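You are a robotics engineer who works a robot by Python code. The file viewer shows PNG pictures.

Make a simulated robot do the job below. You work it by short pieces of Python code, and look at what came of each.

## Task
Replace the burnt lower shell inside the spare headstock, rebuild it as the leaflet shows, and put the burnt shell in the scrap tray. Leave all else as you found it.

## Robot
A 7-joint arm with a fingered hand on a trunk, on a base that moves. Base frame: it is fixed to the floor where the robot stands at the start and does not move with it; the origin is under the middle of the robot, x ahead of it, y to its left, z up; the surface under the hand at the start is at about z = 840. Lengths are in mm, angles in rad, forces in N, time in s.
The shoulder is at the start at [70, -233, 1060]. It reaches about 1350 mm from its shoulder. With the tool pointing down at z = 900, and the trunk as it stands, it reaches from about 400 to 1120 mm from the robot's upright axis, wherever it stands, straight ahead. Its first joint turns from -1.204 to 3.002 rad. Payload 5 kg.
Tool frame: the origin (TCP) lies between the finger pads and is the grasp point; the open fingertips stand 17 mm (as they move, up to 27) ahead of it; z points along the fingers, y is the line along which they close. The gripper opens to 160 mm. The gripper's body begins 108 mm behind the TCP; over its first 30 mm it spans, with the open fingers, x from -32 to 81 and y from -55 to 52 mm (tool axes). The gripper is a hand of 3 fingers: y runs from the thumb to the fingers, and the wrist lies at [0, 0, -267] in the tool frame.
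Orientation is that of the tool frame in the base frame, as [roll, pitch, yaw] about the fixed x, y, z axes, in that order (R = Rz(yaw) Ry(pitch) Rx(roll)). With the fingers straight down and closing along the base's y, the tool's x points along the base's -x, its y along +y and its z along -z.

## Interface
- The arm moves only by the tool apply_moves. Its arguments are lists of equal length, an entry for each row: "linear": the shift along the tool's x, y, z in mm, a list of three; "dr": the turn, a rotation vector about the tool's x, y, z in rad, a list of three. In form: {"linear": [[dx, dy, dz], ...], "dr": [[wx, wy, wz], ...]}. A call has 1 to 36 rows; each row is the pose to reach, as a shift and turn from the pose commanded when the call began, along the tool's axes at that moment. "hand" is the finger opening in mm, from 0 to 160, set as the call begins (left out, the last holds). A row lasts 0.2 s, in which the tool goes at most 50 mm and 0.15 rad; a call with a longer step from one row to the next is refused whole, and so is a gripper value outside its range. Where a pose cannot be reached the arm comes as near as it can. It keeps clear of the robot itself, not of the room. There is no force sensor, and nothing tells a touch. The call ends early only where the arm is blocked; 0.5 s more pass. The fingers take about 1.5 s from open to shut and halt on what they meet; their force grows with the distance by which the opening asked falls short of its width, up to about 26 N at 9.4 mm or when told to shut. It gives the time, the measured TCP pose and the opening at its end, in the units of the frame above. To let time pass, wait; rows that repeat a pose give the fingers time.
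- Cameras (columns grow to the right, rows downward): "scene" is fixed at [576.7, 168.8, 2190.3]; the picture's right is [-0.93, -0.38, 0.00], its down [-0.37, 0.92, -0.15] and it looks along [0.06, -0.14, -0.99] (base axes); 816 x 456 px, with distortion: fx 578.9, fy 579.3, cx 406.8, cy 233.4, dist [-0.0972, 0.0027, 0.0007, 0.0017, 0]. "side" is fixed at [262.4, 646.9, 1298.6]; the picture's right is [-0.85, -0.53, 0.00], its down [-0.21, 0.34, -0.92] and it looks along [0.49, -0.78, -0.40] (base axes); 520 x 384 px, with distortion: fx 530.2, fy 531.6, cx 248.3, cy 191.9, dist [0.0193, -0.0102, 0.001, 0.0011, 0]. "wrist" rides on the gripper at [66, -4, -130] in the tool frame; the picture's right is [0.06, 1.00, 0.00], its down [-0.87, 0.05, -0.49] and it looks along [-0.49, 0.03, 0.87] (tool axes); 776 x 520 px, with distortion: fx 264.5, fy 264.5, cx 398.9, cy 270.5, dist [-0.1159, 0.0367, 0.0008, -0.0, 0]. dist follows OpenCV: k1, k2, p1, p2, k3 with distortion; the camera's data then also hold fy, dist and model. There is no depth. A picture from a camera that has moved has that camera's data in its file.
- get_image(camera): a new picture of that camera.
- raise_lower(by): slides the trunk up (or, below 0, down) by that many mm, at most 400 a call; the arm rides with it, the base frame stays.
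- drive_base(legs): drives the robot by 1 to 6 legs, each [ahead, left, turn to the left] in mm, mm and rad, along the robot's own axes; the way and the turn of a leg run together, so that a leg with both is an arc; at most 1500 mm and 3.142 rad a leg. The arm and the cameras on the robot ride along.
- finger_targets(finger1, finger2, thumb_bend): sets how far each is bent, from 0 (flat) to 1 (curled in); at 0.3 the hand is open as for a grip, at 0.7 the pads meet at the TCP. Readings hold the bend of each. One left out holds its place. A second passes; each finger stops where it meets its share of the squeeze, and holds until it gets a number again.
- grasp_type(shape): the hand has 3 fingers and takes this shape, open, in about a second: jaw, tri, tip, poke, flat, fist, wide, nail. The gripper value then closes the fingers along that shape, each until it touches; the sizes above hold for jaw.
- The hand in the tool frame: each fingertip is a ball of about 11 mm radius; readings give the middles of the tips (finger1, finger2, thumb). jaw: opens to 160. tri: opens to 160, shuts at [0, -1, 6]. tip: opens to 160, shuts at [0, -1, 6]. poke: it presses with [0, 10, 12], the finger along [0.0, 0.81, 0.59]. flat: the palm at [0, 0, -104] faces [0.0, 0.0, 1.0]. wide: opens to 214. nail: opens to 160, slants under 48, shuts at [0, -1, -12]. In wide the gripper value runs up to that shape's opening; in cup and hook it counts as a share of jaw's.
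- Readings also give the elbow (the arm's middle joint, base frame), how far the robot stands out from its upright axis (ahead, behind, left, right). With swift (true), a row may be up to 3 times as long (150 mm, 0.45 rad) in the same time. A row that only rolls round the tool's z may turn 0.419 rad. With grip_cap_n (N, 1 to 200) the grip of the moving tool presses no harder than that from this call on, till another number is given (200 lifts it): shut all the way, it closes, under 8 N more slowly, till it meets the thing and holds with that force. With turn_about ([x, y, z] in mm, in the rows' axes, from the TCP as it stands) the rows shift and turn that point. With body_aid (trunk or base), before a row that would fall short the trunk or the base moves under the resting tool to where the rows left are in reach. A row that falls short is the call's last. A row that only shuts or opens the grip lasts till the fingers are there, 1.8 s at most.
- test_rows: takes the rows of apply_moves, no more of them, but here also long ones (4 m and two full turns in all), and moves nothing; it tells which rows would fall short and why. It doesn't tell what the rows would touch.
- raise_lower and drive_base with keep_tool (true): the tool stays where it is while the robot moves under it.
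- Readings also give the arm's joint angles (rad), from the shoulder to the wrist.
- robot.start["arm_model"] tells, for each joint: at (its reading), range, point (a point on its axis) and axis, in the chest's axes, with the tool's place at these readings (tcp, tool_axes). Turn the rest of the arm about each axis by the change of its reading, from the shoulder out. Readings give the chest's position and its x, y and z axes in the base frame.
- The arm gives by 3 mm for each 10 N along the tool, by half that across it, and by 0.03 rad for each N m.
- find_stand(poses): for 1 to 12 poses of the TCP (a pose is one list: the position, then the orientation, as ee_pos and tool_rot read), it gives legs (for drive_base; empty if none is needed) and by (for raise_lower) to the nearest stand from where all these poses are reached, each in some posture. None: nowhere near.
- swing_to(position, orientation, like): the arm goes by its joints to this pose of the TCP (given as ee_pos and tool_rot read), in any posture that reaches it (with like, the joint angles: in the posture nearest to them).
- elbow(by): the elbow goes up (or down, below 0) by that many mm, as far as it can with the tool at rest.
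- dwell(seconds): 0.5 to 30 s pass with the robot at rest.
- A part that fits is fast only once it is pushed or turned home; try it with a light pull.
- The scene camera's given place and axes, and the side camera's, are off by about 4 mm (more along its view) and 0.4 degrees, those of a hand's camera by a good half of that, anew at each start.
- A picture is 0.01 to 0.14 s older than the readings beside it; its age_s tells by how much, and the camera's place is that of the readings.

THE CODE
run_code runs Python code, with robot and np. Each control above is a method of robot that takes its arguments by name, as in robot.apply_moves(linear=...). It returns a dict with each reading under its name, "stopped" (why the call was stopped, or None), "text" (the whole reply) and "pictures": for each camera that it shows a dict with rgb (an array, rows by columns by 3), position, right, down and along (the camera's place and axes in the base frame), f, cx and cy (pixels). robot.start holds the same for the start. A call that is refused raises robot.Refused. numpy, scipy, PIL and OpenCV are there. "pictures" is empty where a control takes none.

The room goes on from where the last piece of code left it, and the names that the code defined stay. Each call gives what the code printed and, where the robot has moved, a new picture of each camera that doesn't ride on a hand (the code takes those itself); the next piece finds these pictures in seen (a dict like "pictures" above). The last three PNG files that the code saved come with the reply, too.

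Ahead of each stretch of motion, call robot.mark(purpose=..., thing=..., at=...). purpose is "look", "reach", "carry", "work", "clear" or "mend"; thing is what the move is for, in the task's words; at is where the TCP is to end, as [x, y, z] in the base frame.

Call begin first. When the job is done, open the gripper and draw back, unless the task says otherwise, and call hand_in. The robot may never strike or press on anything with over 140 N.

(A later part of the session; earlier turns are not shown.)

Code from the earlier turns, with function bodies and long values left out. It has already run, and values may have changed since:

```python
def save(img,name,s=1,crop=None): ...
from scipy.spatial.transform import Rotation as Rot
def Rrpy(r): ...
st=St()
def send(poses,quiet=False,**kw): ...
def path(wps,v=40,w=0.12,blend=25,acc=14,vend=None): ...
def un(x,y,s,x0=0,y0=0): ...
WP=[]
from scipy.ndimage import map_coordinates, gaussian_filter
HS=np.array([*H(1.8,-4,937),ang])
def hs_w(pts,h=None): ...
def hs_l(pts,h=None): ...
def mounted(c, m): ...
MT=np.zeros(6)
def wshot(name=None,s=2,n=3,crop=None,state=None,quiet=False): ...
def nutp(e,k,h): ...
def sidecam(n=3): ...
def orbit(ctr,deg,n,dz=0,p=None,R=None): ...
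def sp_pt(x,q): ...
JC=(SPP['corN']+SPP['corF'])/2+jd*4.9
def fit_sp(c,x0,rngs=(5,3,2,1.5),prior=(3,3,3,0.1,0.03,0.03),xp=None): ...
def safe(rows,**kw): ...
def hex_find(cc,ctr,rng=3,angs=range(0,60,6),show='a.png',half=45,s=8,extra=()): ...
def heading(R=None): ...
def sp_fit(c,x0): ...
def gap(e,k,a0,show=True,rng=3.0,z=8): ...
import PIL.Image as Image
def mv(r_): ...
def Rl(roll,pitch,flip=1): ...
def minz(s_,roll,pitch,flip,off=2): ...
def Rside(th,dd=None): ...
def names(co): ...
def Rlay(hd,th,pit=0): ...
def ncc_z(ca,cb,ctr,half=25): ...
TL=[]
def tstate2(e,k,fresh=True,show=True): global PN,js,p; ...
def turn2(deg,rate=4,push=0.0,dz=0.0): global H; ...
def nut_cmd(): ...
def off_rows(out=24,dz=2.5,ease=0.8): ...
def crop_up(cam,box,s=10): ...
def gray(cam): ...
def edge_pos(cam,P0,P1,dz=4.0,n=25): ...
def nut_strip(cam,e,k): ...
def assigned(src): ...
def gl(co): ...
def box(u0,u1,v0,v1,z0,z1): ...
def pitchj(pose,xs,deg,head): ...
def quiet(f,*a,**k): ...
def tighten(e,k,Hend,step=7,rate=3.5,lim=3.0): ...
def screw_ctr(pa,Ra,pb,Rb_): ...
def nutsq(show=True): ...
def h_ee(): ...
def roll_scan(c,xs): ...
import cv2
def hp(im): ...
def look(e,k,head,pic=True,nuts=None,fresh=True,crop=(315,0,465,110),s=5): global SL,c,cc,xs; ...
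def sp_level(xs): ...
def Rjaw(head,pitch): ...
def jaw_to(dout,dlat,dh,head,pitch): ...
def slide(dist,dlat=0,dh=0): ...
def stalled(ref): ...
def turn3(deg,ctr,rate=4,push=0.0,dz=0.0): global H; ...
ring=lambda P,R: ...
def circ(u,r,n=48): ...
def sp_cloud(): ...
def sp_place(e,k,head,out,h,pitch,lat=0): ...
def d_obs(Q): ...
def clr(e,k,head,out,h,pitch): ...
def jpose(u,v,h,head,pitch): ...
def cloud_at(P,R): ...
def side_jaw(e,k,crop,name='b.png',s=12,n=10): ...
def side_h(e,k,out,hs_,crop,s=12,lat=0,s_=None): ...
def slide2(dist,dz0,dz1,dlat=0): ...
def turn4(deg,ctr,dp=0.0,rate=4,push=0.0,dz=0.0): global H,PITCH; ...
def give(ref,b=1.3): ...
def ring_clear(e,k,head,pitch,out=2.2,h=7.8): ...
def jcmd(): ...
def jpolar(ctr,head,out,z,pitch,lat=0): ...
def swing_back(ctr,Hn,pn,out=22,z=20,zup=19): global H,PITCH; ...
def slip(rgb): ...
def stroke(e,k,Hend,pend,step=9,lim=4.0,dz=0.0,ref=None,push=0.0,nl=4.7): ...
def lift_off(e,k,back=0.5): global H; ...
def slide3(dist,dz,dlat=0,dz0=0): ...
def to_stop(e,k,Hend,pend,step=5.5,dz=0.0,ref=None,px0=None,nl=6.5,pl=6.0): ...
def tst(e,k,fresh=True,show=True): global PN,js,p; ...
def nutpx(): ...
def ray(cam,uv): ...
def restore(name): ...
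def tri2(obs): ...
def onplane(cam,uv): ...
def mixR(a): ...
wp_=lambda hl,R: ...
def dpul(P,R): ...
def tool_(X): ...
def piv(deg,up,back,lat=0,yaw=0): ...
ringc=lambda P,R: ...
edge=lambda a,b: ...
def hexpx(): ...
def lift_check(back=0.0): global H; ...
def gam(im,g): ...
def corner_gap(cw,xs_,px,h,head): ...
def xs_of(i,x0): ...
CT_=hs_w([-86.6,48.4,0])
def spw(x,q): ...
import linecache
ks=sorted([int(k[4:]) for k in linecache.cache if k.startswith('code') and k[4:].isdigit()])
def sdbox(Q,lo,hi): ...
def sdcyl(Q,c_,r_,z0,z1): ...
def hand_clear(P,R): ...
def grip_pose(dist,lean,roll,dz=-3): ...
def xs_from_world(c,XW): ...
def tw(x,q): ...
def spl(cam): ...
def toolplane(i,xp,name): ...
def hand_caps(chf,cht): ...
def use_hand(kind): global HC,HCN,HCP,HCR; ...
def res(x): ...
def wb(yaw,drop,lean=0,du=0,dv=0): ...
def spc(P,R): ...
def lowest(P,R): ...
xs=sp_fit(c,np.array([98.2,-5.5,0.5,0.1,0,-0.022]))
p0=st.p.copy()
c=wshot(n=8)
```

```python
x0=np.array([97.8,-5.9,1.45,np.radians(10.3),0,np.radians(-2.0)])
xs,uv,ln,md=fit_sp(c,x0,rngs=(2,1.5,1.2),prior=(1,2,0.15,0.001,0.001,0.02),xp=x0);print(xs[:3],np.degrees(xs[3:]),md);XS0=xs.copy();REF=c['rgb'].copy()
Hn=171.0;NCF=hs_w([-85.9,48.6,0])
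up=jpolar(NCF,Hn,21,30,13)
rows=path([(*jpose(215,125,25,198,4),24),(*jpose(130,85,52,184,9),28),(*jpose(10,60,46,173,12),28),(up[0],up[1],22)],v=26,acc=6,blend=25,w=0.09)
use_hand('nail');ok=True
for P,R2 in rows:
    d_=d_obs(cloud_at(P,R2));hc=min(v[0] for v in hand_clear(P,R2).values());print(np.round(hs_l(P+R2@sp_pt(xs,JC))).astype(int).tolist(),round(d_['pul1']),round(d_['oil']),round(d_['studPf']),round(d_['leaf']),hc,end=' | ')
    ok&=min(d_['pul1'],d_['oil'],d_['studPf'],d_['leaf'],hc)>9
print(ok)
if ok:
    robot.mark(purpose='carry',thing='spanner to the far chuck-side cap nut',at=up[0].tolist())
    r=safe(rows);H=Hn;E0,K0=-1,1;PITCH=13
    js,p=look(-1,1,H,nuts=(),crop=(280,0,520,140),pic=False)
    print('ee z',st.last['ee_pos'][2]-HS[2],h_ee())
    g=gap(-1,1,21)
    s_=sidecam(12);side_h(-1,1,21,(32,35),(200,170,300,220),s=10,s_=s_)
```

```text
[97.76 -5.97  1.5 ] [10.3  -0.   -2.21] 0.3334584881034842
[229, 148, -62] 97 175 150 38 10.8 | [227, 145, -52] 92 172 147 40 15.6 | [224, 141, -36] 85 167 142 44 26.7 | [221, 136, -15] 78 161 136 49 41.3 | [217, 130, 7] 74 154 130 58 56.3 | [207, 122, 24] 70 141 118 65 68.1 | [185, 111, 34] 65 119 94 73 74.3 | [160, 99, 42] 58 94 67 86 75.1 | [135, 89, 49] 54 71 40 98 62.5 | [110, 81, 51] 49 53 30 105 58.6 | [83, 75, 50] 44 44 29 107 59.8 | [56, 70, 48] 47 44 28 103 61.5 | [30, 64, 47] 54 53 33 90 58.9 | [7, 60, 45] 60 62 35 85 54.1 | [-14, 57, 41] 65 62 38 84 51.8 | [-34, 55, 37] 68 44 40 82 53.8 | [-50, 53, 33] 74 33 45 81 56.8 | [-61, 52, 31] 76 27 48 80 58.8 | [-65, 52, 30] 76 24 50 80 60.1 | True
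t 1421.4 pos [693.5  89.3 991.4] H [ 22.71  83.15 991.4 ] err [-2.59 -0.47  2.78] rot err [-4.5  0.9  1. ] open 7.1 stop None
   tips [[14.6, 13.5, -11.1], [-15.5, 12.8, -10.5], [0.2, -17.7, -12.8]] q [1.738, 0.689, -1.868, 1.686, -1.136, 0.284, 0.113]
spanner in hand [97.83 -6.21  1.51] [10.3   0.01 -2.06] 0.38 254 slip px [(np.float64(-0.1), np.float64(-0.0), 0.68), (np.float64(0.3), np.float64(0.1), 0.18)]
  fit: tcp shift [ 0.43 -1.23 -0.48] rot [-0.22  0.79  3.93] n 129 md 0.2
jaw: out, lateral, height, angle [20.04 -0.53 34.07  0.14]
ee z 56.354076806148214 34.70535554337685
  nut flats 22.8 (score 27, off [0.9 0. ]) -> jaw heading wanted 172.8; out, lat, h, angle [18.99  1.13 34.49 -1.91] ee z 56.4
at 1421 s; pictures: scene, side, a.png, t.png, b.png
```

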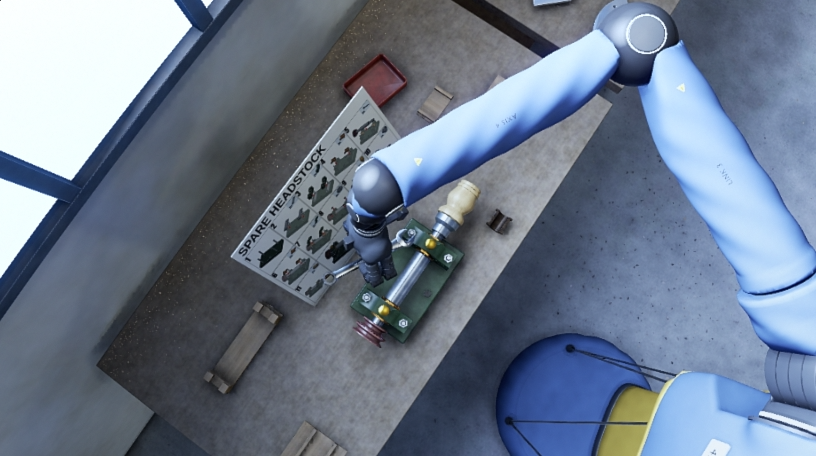

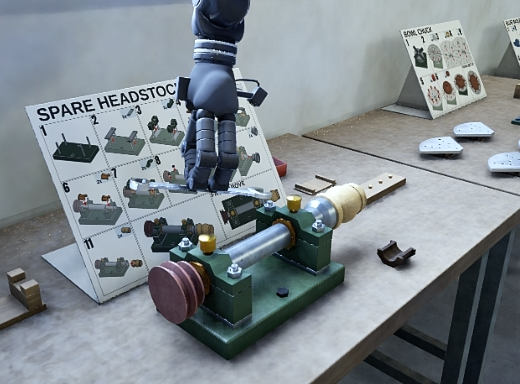

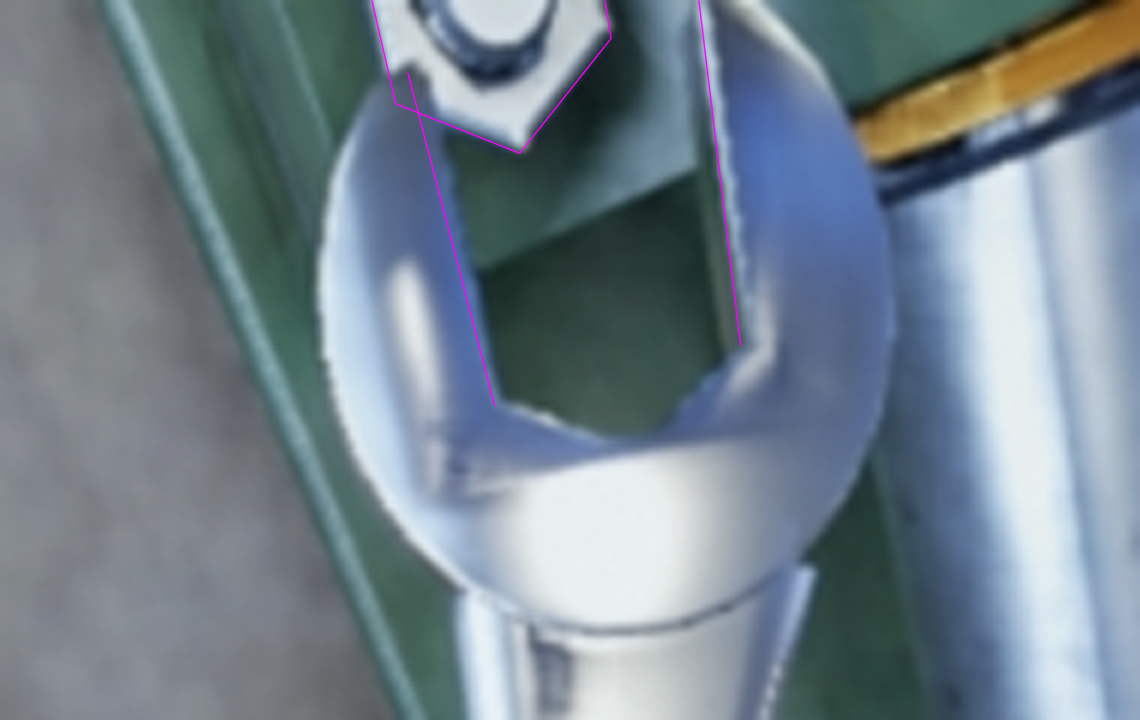

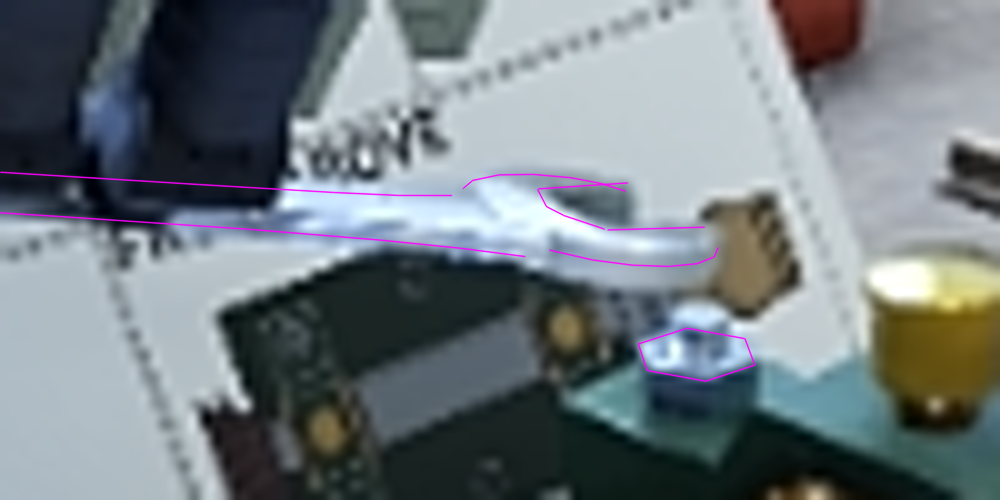

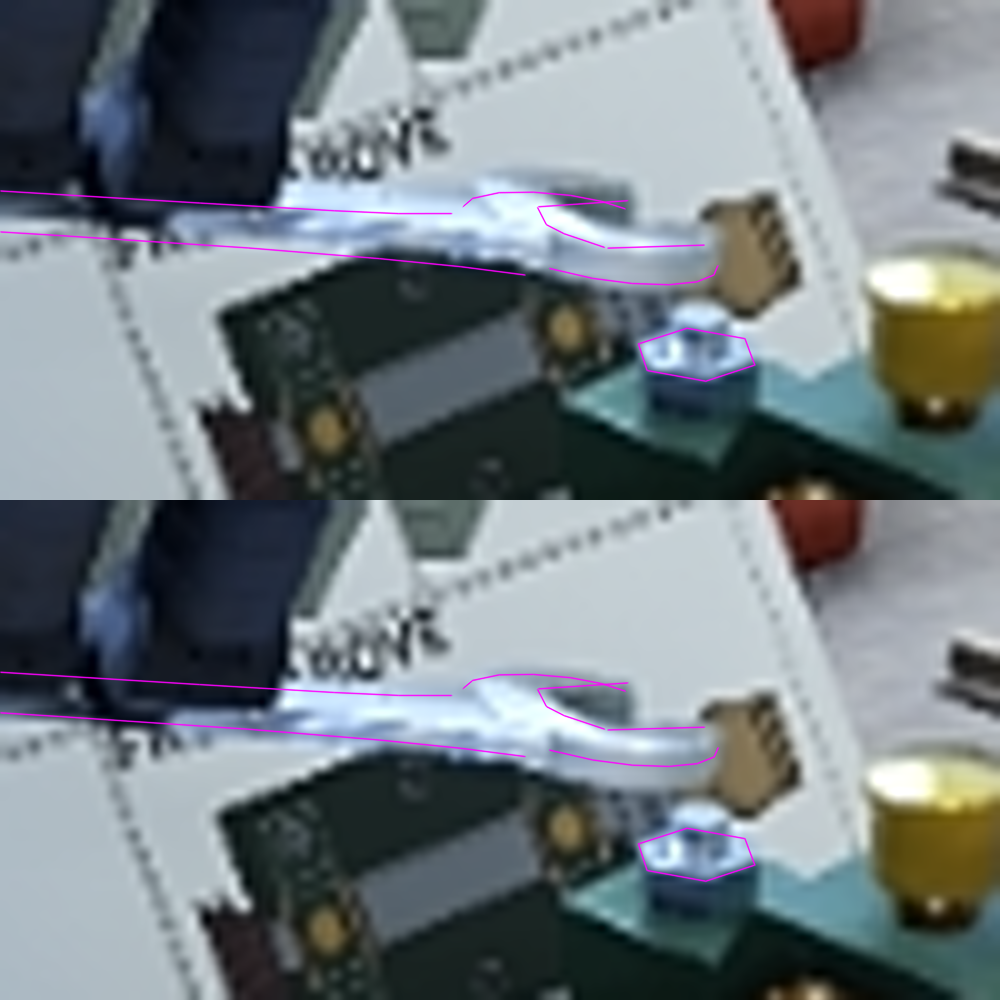

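```python
an=[]
for i in(445,446,453,454,458):
    ck=mounted(WP[i],MT)
    for q_ in('gm','gx','gy','polys'): ck.pop(q_,None)
    P_,a_,s2=hex_find(ck,nutp(-1,1,8)-[0,0,2.5],rng=5,show=None,angs=[13,17,21,25,29]);print(i,round(a_,1),round(s2),np.round(hs_l(P_),1));an.append(a_)
H=round(float(np.median(an))+150-0.3,1);print(H)
assert 168<H<175
t1=jaw_to(2.0,-0.3,12.8-35,H,PITCH)
robot.mark(purpose='work',thing='spanner on the far chuck-side cap nut',at=t1[0].tolist())
r=safe(path([(t1[0]+[0,0,12],t1[1],10),(t1[0]+[0,0,5],t1[1],7),(t1[0],t1[1],4)],v=10,w=0.05,acc=5,blend=4),quiet=True)
js,p=look(-1,1,H,nuts=(),crop=(300,0,490,120),s=6)
print('ee z',st.last['ee_pos'][2]-HS[2],h_ee(),st.last['fingertips'],hs_l(jcmd()))
side_h(-1,1,21.5,(12,14),(215,190,295,222),s=14)
```

```text
445 21.6 51 [-83.8  48.7   5.5]
446 21.9 46 [-86.   46.5   5.5]
453 22.9 48 [-87.2  47.4   5.5]
454 22.1 46 [-88.1  45.9   5.5]
458 23.2 42 [-88.6  46.6   5.5]
171.8
spanner in hand [97.8  -6.24  1.52] [10.3   0.01 -2.1 ] 0.38 261 slip px [(np.float64(-0.0), np.float64(-0.0), 0.69), (np.float64(0.3), np.float64(0.1), 0.21)]
  fit: tcp shift [-0.62 -0.71 -0.3 ] rot [-1.15  0.75  5.18] n 103 md 0.24
jaw: out, lateral, height, angle [23.13 -0.36 10.99  0.46]
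ee z 33.15407680614828 10.93039146048975 [[14.6, 13.5, -11.1], [-15.5, 12.8, -10.5], [0.2, -17.7, -12.8]] [-63.27  52.1    7.72]
at 1423 s; pictures: scene, side, a.png, t.png, b.png
```

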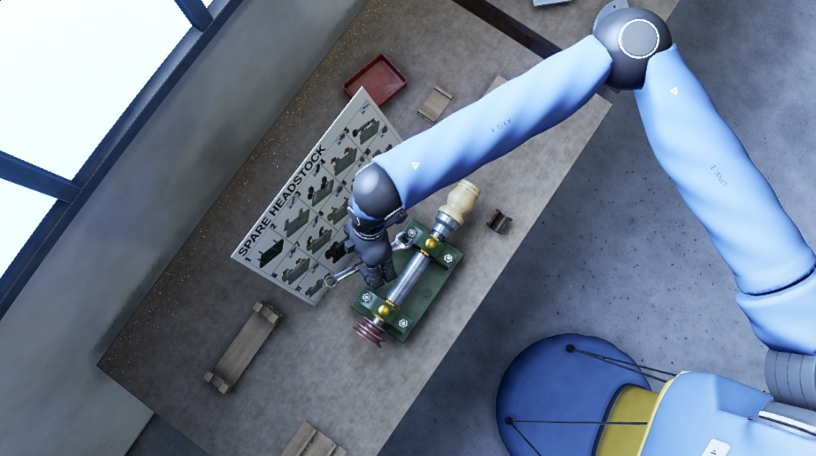

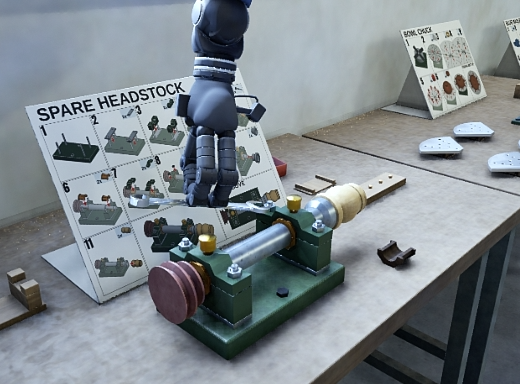

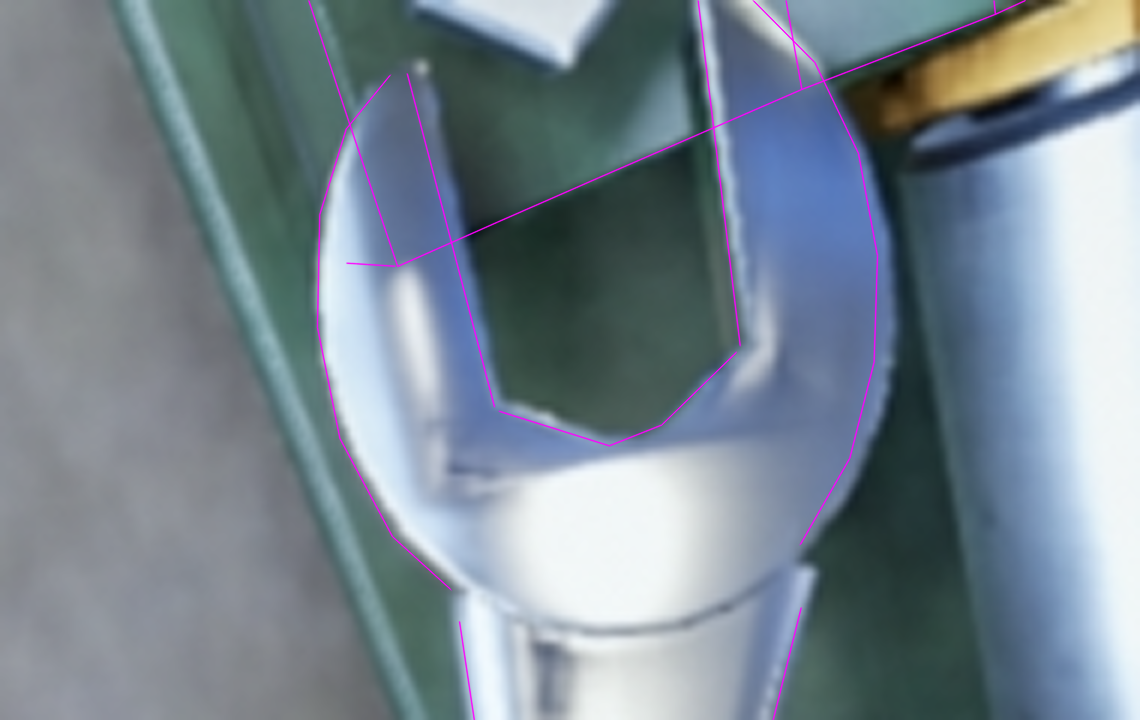

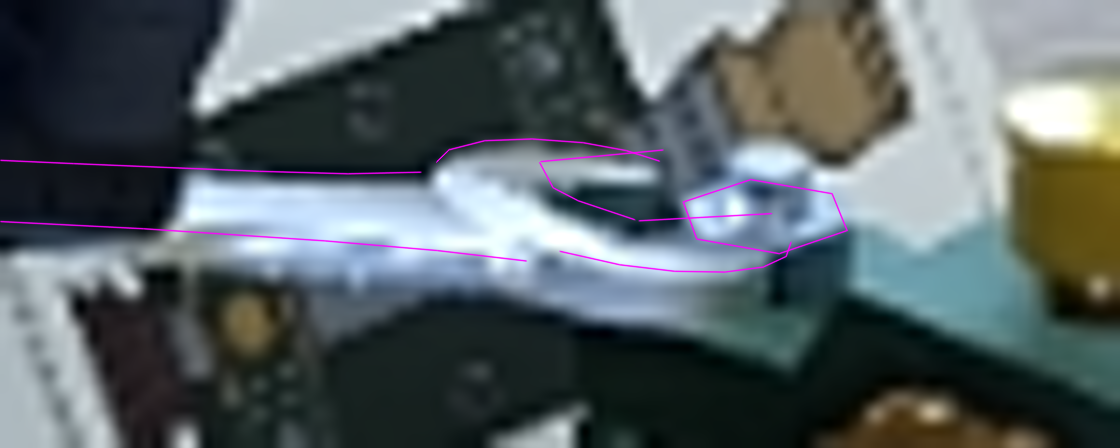

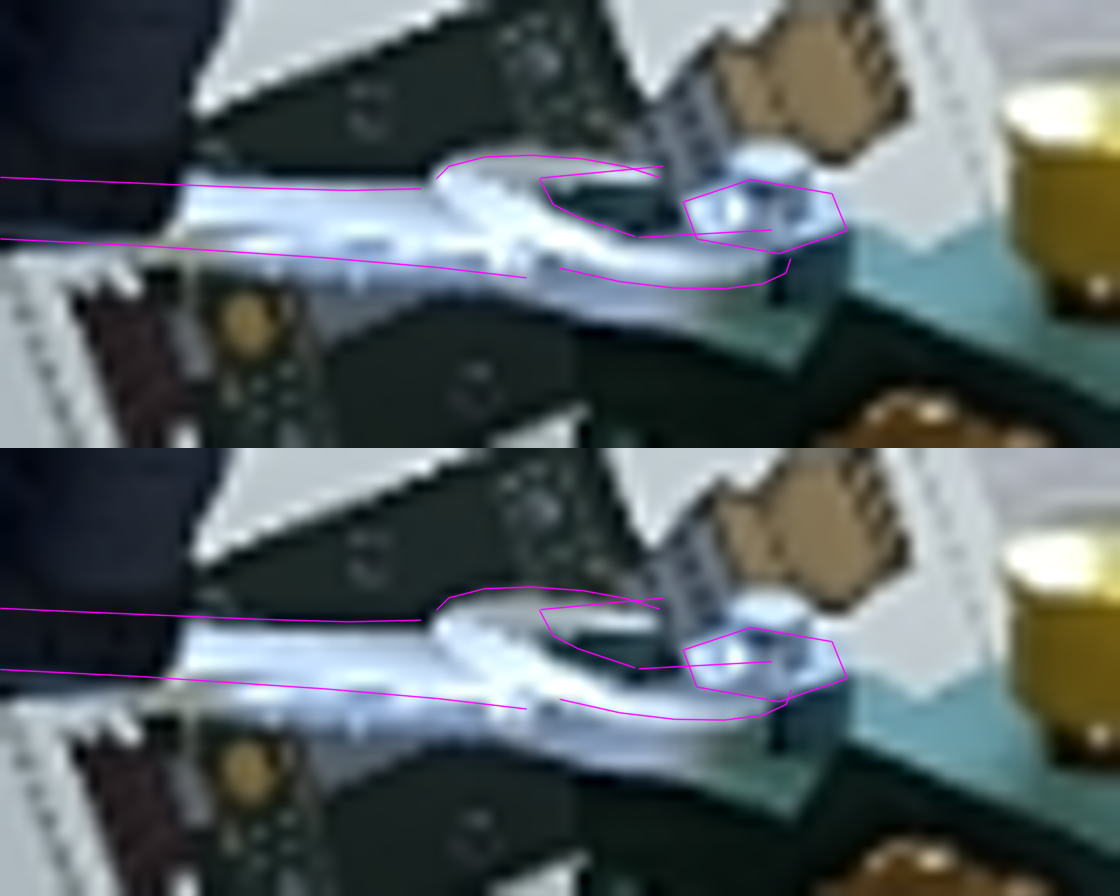

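```python
print('Cf1',corner_gap(*xs_of(430,np.array([98,-5.2,0.9,np.radians(6.5),0,np.radians(-1.5)])),un(574,61,6,300,0),11.8,162),'slid 20, seat 1.9')
print('Pf3',corner_gap(*xs_of(398,np.array([97,-5.6,1.45,np.radians(9.5),0,np.radians(-2.2)])),un(567,99,6,300,0),15,191),'slid 19.0 lat -0.3, seat 2.2')
o_,l_=corner_gap(c,xs,un(568,68,6,300,0),12,H);print('now',o_,l_)
if 20<o_<23.5 and abs(l_)<1.6:
    slide3(o_-2.2,4.3,0.0)
    o_,l_=tst(-1,1);print(hs_l(jcmd()),st.last['fingertips'])
    side_h(-1,1,2.3,(7.5,),(215,192,295,222),s=14)
```

```text
Cf1 (22.45, 0.72) slid 20, seat 1.9
Pf3 (21.4, 1.23) slid 19.0 lat -0.3, seat 2.2
now 22.27 1.34
  cmd 171.8 nut 172.3 (flats 22.3, score 48) out 2.9 lat 0.1 | lag [-1.5  3.  -2.5] yaw 0.03 tips y [13.5, 12.8, -17.7] | slip [[0.4, -0.1], '?'] h_ee 6.8 px [399.1  41.5]
[-83.06  48.91   3.49] [[14.6, 13.5, -11.1], [-15.5, 12.8, -10.5], [0.2, -17.7, -12.8]]
at 1427 s; pictures: scene, side, a.png, t.png, b.png
```

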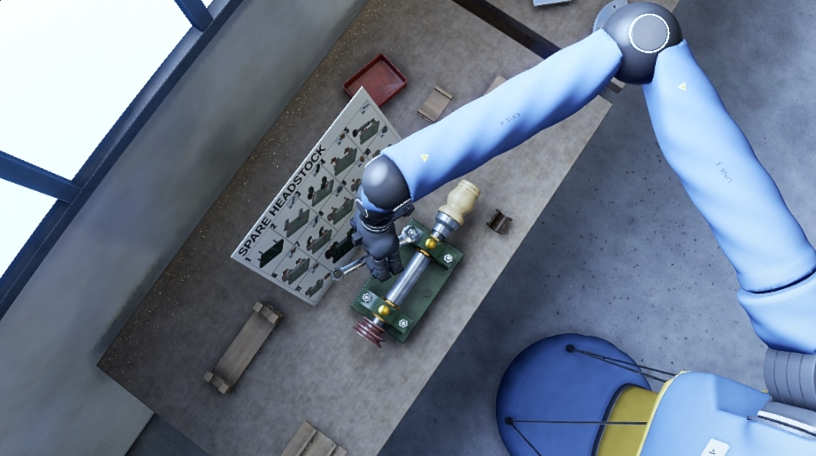

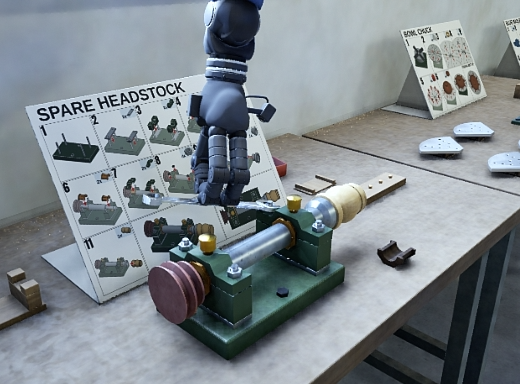

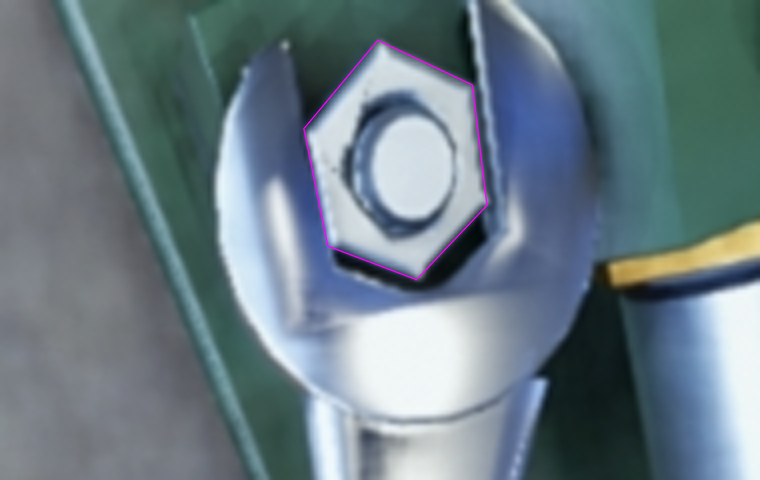

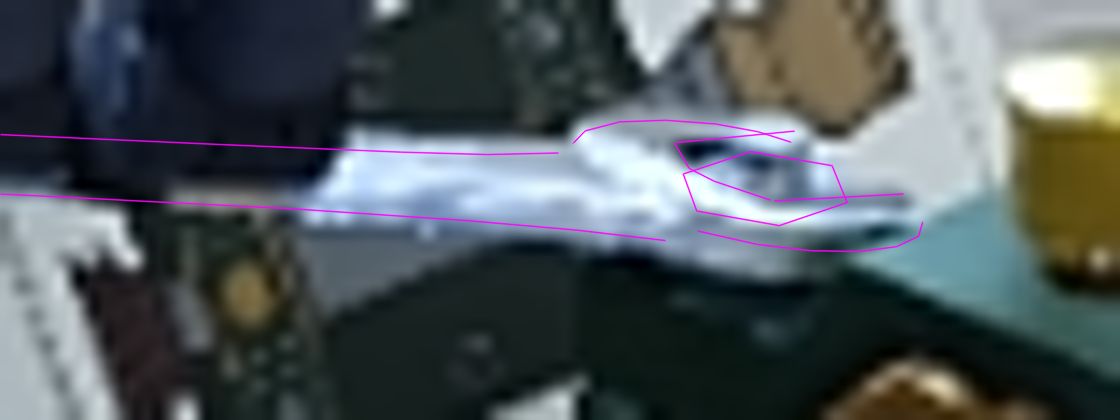

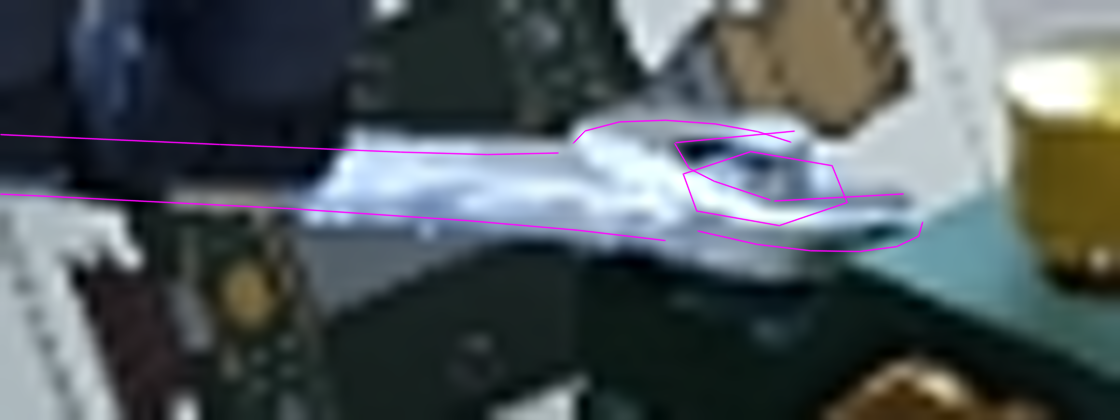

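```python
print([(hd_,[ring_clear(-1,1,hd_,pt,h=8.3) for pt in(15,17,19,20,21)]) for hd_ in(146,140,134,131,129)])
def tgap(): t_=np.array(st.last['fingertips']);return (t_[0,1]+t_[1,1])/2-t_[2,1]
def stroke2(e,k,Hend,pend,step=8,dz=0.0,ref=None,push=0.0,nl=5.2,px0=None,pl=6.0,gmin=30.2,rate=4):
    H0,P0=H,PITCH;n=int(np.ceil((H-Hend)/step-1e-6))
    for i in range(n):
        turn4((Hend-H0)/n,CT_,(pend-P0)/n,dz=dz/n,push=push/n,rate=rate);o_,l_=tst(e,k);gv=give(ref);t=TL[-1];dx=px0-nutpx()[0]
        print('     give %.1f  nut-H %.1f  head shift %.1f px  gap %.1f'%(gv,t['nut']-t['H'],dx,tgap()))
        if gv>5.5 or t['nut']-t['H']>nl or dx>pl or st.last['stopped'] or tgap()<gmin or o_>4.6: return False
    return True
CT_=hs_w([-86.2,48.8,0]);ref=TL[-1];px0=nutpx()[0]
robot.mark(purpose='work',thing='tighten the far chuck-side cap nut',at=orbit(CT_,-41,1)[0][0].tolist())
ok=stroke2(-1,1,163.5,15,step=8.5,ref=ref,push=0.5,px0=px0)
if ok: ok=stroke2(-1,1,147,16.5,step=8.5,ref=ref,px0=px0)
print(ok)
save(np.concatenate([WP[i]['rgb'][0:400,340:470] for i in range(len(WP)-4,len(WP))],1),'b.png',2.6)
```

```text
[(146, [19.8, 23.7, 27.7, 29.7, 31.7]), (140, [9.5, 13.6, 17.7, 19.8, 21.9]), (134, [0.6, 4.8, 9.1, 11.3, 13.5]), (131, [-1.9, 1.0, 5.4, 7.6, 9.8]), (129, [-1.8, -1.3, 3.1, 5.4, 7.6])]
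  cmd 163.5 nut 165.2 (flats 15.2, score 46) out 1.9 lat 0.0 | lag [-1.   2.  -2.1] yaw 0.06 tips y [12.7, 13.3, -17.7] | slip [[-0.3, 0.3], '?'] h_ee 6.5 px [398.8  45.4]
     give 0.5  nut-H 1.7  head shift 0.2 px  gap 30.7
  cmd 155.2 nut 166.0 (flats 16.0, score 47) out 2.4 lat 0.6 | lag [-0.4  1.8 -2.7] yaw 0.00 tips y [4.0, 4.5, -5.5] | slip ['?', '?'] h_ee 7.4 px [400.4  43.3]
     give -8.4  nut-H 10.7  head shift -1.4 px  gap 9.8
False
at 1432 s; pictures: scene, side, a.png, b.png
```

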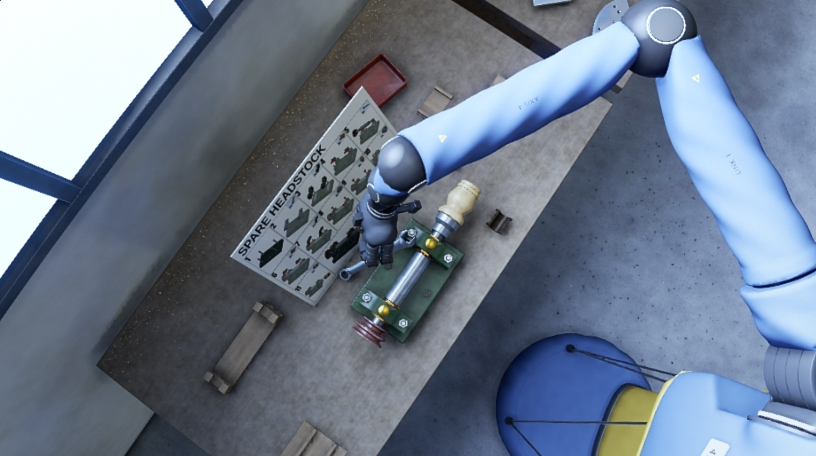

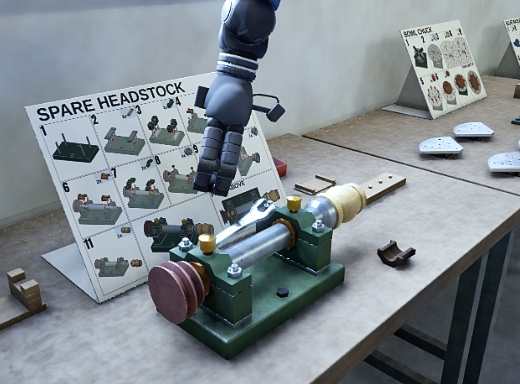

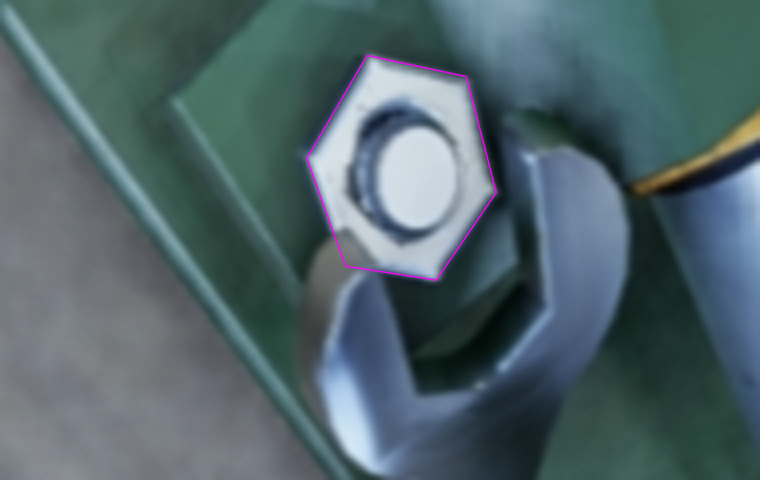

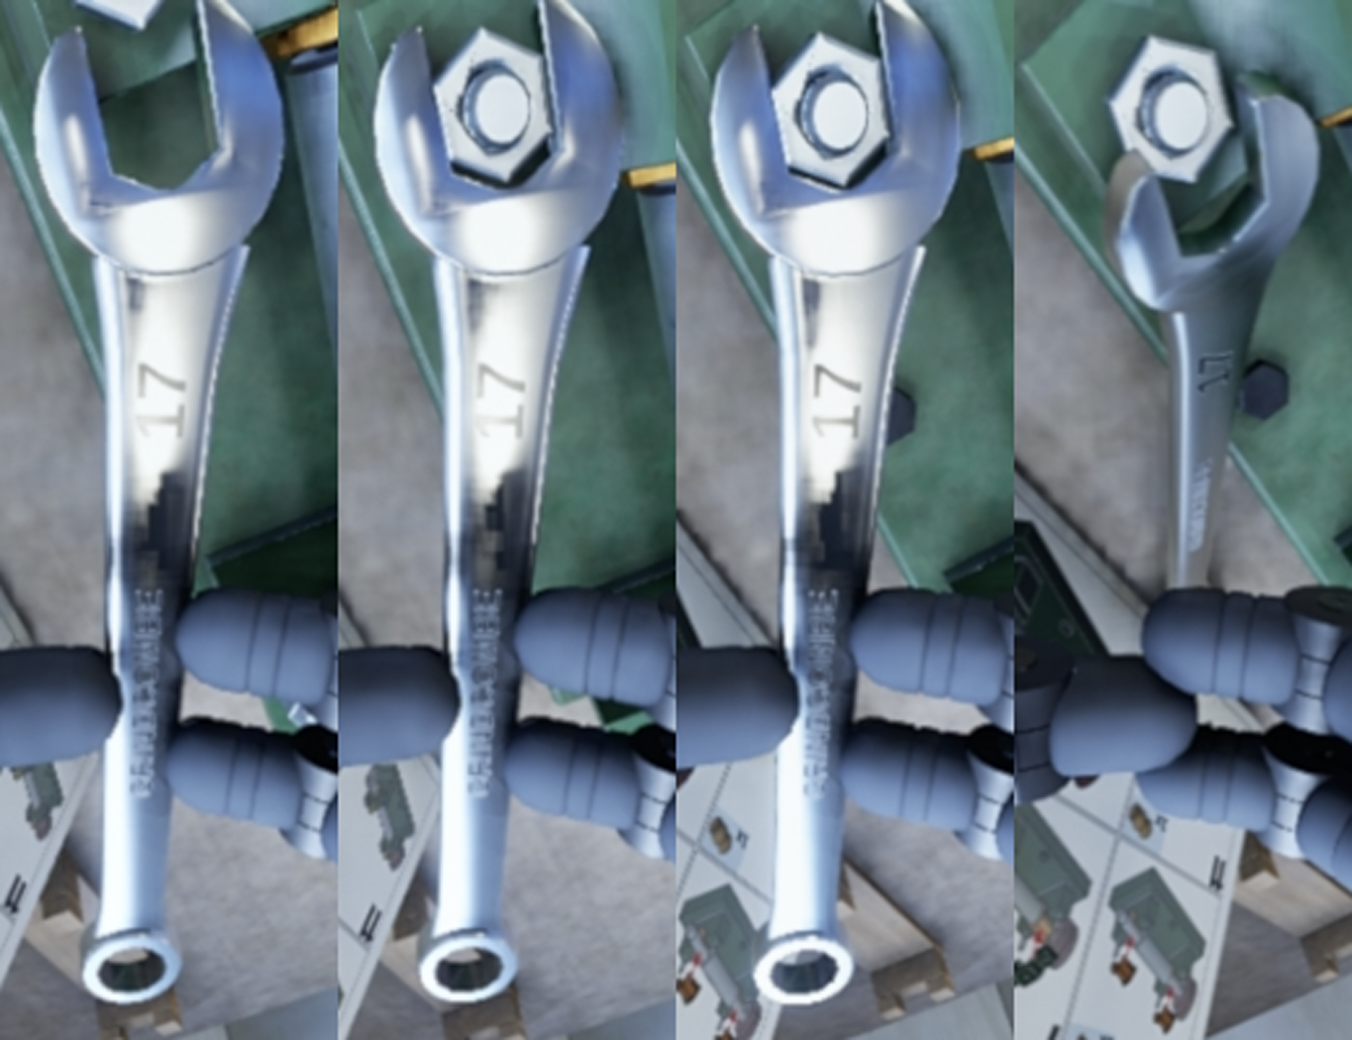

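```python
def showlog(t0,t1):
    for P,R,r_ in st.log:
        if t0<=r_['t']<=t1:
            pe,Re=np.array(r_['ee_pos']),Rrpy(r_['tool_rot'])
            print(r_['t'],np.round(hs_l(P)).astype(int).tolist(),'h',round(heading(R)),'err',np.round(R.T@(pe-P),1).tolist(),'rot',np.round(np.degrees(Rot.from_matrix(R.T@Re).as_rotvec()),1).tolist(),'q',np.round(r_['joint angles'],2).tolist(),'chest',r_['chest position'][2],'elb',np.round(r_['elbow']).astype(int).tolist())
showlog(1421,1440);print();showlog(1336,1351);print()
tp=[t['t'] for t in TL if t['e']==1 and t['k']==1];print(tp)
showlog(tp[7]-.1,tp[16]+.1)
```

```text
1421.4 [22, 89, 54] h 66 err [1.4, 2.3, -2.7] rot [0.1, 0.2, -0.0] q [1.74, 0.69, -1.87, 1.69, -1.14, 0.28, 0.11] chest 1357.7 elb [408, -314, 1426]
1422.8 [25, 88, 31] h 67 err [0.9, 2.6, -1.5] rot [0.1, -0.0, -0.2] q [1.71, 0.68, -1.87, 1.68, -1.11, 0.26, 0.09] chest 1357.7 elb [411, -311, 1409]
1424.9 [5, 85, 27] h 67 err [0.1, 2.8, -1.4] rot [0.3, -0.1, -0.1] q [1.72, 0.71, -1.9, 1.7, -1.1, 0.27, 0.08] chest 1353.3 elb [403, -327, 1413]
1428.5 [-3, 97, 30] h 59 err [-0.5, 3.3, -0.8] rot [0.4, -0.1, -0.2] q [1.7, 0.76, -1.87, 1.72, -1.07, 0.22, 0.2] chest 1353.3 elb [387, -343, 1403]
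1432.0 [-11, 109, 32] h 51 err [0.6, 2.2, -2.4] rot [0.1, -0.2, 0.1] q [1.69, 0.78, -1.84, 1.73, -1.06, 0.18, 0.32] chest 1353.3 elb [378, -355, 1392]

1337.3 [30, 49, 47] h 85 err [-1.2, 1.5, -0.7] rot [0.2, -0.1, -0.0] q [1.92, 0.66, -2.16, 1.84, -0.87, 0.28, -0.07] chest 1356.9 elb [396, -305, 1498]
1338.2 [29, 49, 37] h 85 err [-0.6, 2.6, -1.0] rot [0.1, 0.1, -0.3] q [1.91, 0.66, -2.16, 1.83, -0.86, 0.27, -0.08] chest 1356.9 elb [398, -304, 1491]
1340.3 [12, 52, 31] h 85 err [-0.2, 1.1, 0.1] rot [0.1, 0.1, -0.3] q [1.91, 0.68, -2.17, 1.83, -0.87, 0.27, -0.1] chest 1356.9 elb [392, -314, 1488]
1344.0 [9, 67, 31] h 77 err [-1.5, 3.0, -2.2] rot [0.0, 0.1, -0.1] q [1.89, 0.69, -2.14, 1.83, -0.88, 0.23, 0.03] chest 1356.9 elb [392, -317, 1482]
1347.1 [6, 80, 31] h 69 err [-0.9, 2.3, -2.3] rot [0.3, -0.1, 0.0] q [1.89, 0.7, -2.14, 1.83, -0.86, 0.18, 0.16] chest 1357.1 elb [390, -323, 1477]
1350.4 [0, 92, 31] h 61 err [0.7, 3.1, -2.3] rot [0.1, -0.2, 0.1] q [1.88, 0.72, -2.13, 1.82, -0.87, 0.14, 0.28] chest 1356.8 elb [386, -331, 1472]

[1132.9, 1136.6, 1139.9, 1143.4, 1146.8, 1154.5, 1159.9, 1171.9, 1175.5, 1178.8, 1182.2, 1185.6, 1188.8, 1192.0, 1195.0, 1198.3, 1201.3, 1202.4, 1212.0, 1215.4, 1218.6, 1221.6, 1224.8, 1227.9, 1230.9, 1233.9, 1237.0, 1240.2, 1243.4, 1246.4, 1249.4, 1250.4]
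1171.9 [179, 55, 32] h 87 err [-1.4, 2.0, -0.5] rot [-0.0, -0.1, -0.1] q [1.7, 0.44, -1.88, 1.58, -1.07, 0.35, -0.08] chest 1357.7 elb [475, -195, 1413]
1175.5 [178, 69, 32] h 78 err [-1.2, 3.4, -0.3] rot [-0.1, 0.2, -0.2] q [1.69, 0.46, -1.85, 1.58, -1.07, 0.3, 0.04] chest 1356.6 elb [473, -203, 1405]
1178.8 [174, 82, 32] h 70 err [-0.1, 3.5, -2.0] rot [0.1, 0.1, -0.2] q [1.67, 0.48, -1.82, 1.59, -1.06, 0.24, 0.17] chest 1356.5 elb [469, -215, 1398]
1182.2 [168, 95, 32] h 61 err [-0.5, 2.9, -1.5] rot [0.1, 0.1, -0.2] q [1.67, 0.5, -1.82, 1.6, -1.05, 0.19, 0.3] chest 1355.1 elb [464, -225, 1396]
1185.6 [160, 107, 33] h 53 err [1.0, 3.8, -0.5] rot [0.1, 0.0, -0.3] q [1.65, 0.52, -1.79, 1.61, -1.05, 0.13, 0.43] chest 1355.1 elb [460, -237, 1388]
1188.8 [152, 117, 33] h 45 err [0.2, 3.1, -1.3] rot [0.3, 0.1, -0.3] q [1.64, 0.54, -1.78, 1.63, -1.05, 0.07, 0.56] chest 1355.1 elb [455, -242, 1386]
1192.0 [142, 125, 33] h 37 err [1.6, 4.2, -2.4] rot [-0.1, -0.1, -0.4] q [1.63, 0.56, -1.77, 1.65, -1.04, 0.01, 0.68] chest 1360.7 elb [447, -253, 1381]
1195.0 [132, 131, 36] h 31 err [0.5, 5.5, 0.1] rot [-0.1, -0.2, -0.6] q [1.62, 0.58, -1.75, 1.68, -1.04, -0.05, 0.78] chest 1360.7 elb [445, -264, 1376]
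1198.3 [126, 134, 37] h 27 err [0.4, 3.3, 0.1] rot [-0.2, 0.0, -0.2] q [1.62, 0.6, -1.74, 1.7, -1.04, -0.09, 0.86] chest 1360.7 elb [443, -272, 1379]
1201.3 [120, 136, 38] h 23 err [1.3, 4.6, -0.3] rot [-0.1, 0.0, -0.6] q [1.61, 0.61, -1.74, 1.72, -1.04, -0.13, 0.92] chest 1360.7 elb [436, -275, 1375]
at 1432 s; pictures: none, as the robot has not moved
```

```python
n=len(WP);print(n)
ids=[384,385,387,389,391,394,431,433,440,442,n-3,n-2]
top=np.concatenate([WP[i]['rgb'][0:110,345:455] for i in ids[:6]],1);top2=np.concatenate([WP[i]['rgb'][0:110,345:455] for i in ids[6:]],1)
save(np.concatenate([top,top2],0),'a.png',2.5)
ring=[gam(WP[i]['rgb'][345:395,365:420],2.2) for i in ids]
save(np.concatenate([np.concatenate(ring[:6],1),np.concatenate(ring[6:],1)],0),'b.png',5)
gr=[gam(WP[i]['rgb'][215:325,365:430],0.8) for i in ids]
save(np.concatenate([np.concatenate(gr[:6],1),np.concatenate(gr[6:],1)],0),'c.png',4.2)
```

```text
474
at 1432 s; pictures: a.png, b.png, c.png
```

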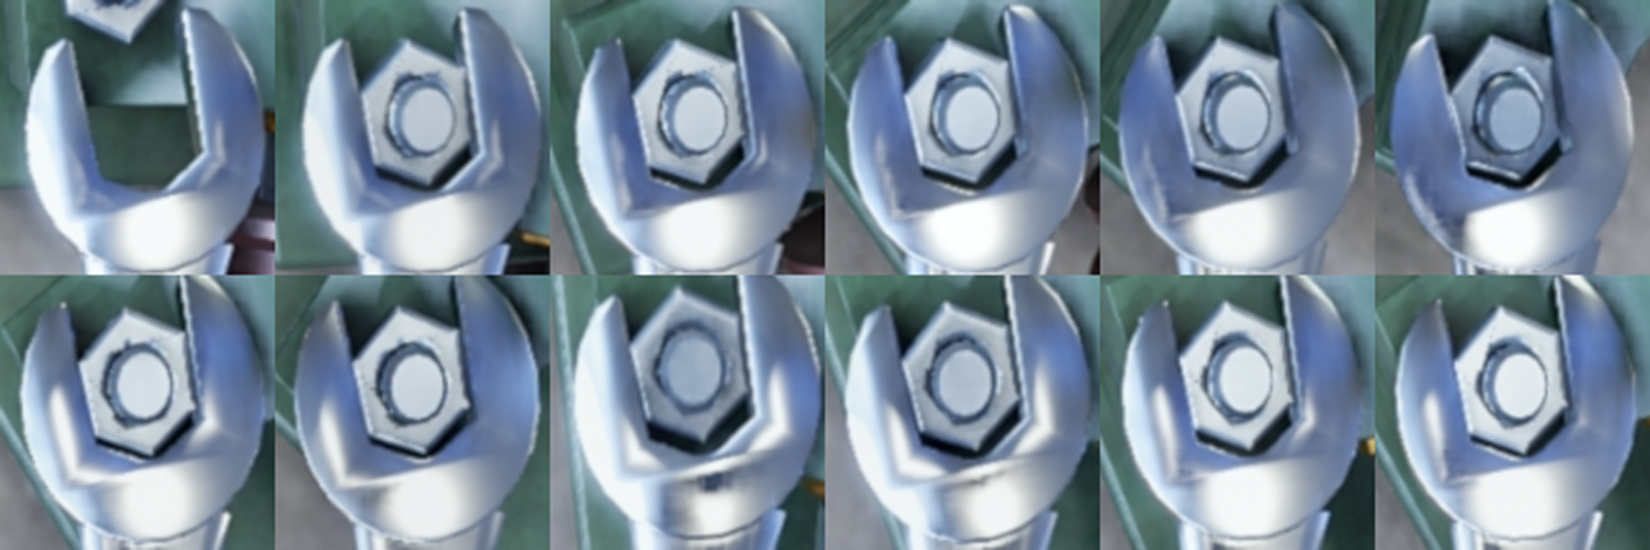

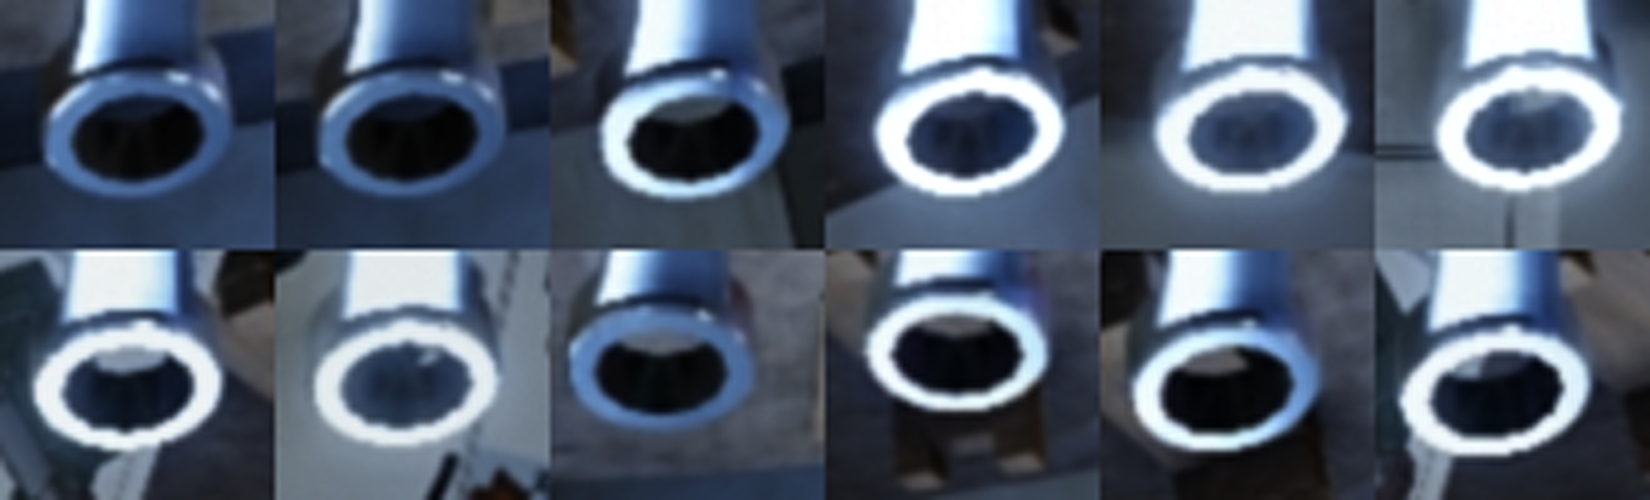

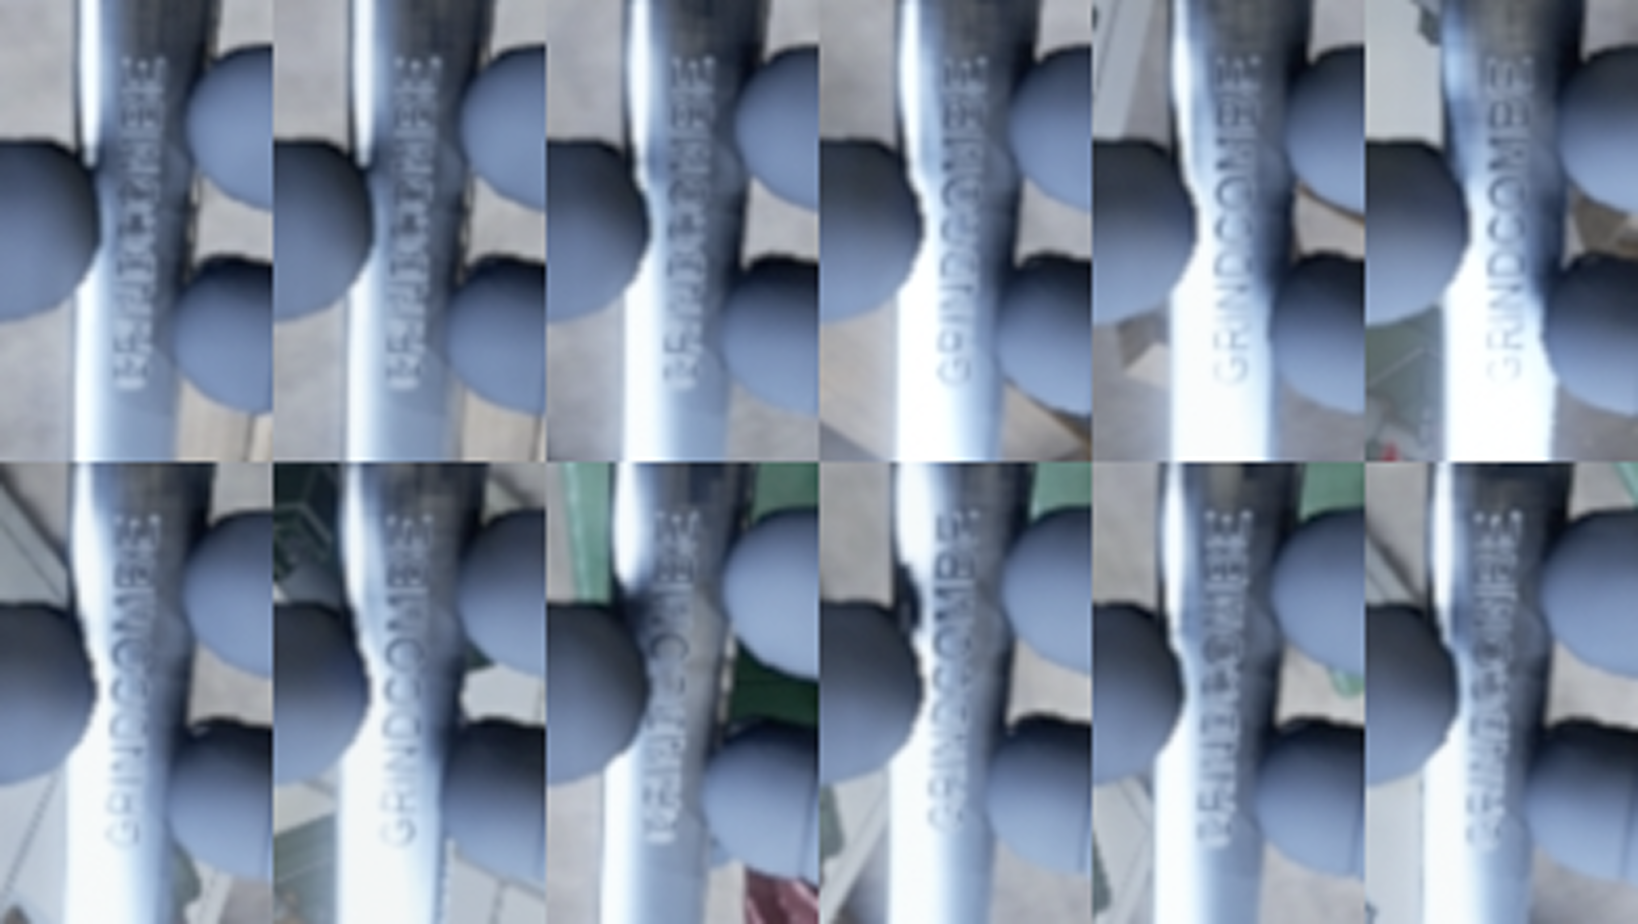

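```python
for t in TL:
    if t['k']==1: print(t['e'],round(t['t']),'H',round(t['H'],1),'nut-H',round(t['nut']-t['H'],1),'lag',np.round(t['err'],1).tolist(),'rot',round(t['rot'],2),'px',np.round(t['px'],1).tolist(),[q[1] for q in t['tips']],[q[2] for q in t['tips']])
ids=[352,387,391,468,469,471,472]
gr=[cv2.resize(gam(WP[i]['rgb'][220:315,375:420],0.8),None,fx=5.2,fy=5.2,interpolation=cv2.INTER_CUBIC) for i in ids]
for g_ in gr:
    for x in(388,410): cv2.line(g_,(int((x-375+.5)*5.2),0),(int((x-375+.5)*5.2),g_.shape[0]),(255,255,0),1)
Image.fromarray(np.concatenate(gr,1)).save('c.png')
```

```text
Traceback (most recent call last):
  File "code532", line 2, in <module>
    if t['k']==1: print(t['e'],round(t['t']),'H',round(t['H'],1),'nut-H',round(t['nut']-t['H'],1),'lag',np.round(t['err'],1).tolist(),'rot',round(t['rot'],2),'px',np.round(t['px'],1).tolist(),[q[1] for q in t['tips']],[q[2] for q in t['tips']])
                                                                                                                                                                            ~^^^^^^
KeyError: 'px'
at 1432 s; pictures: none, as the robot has not moved
```

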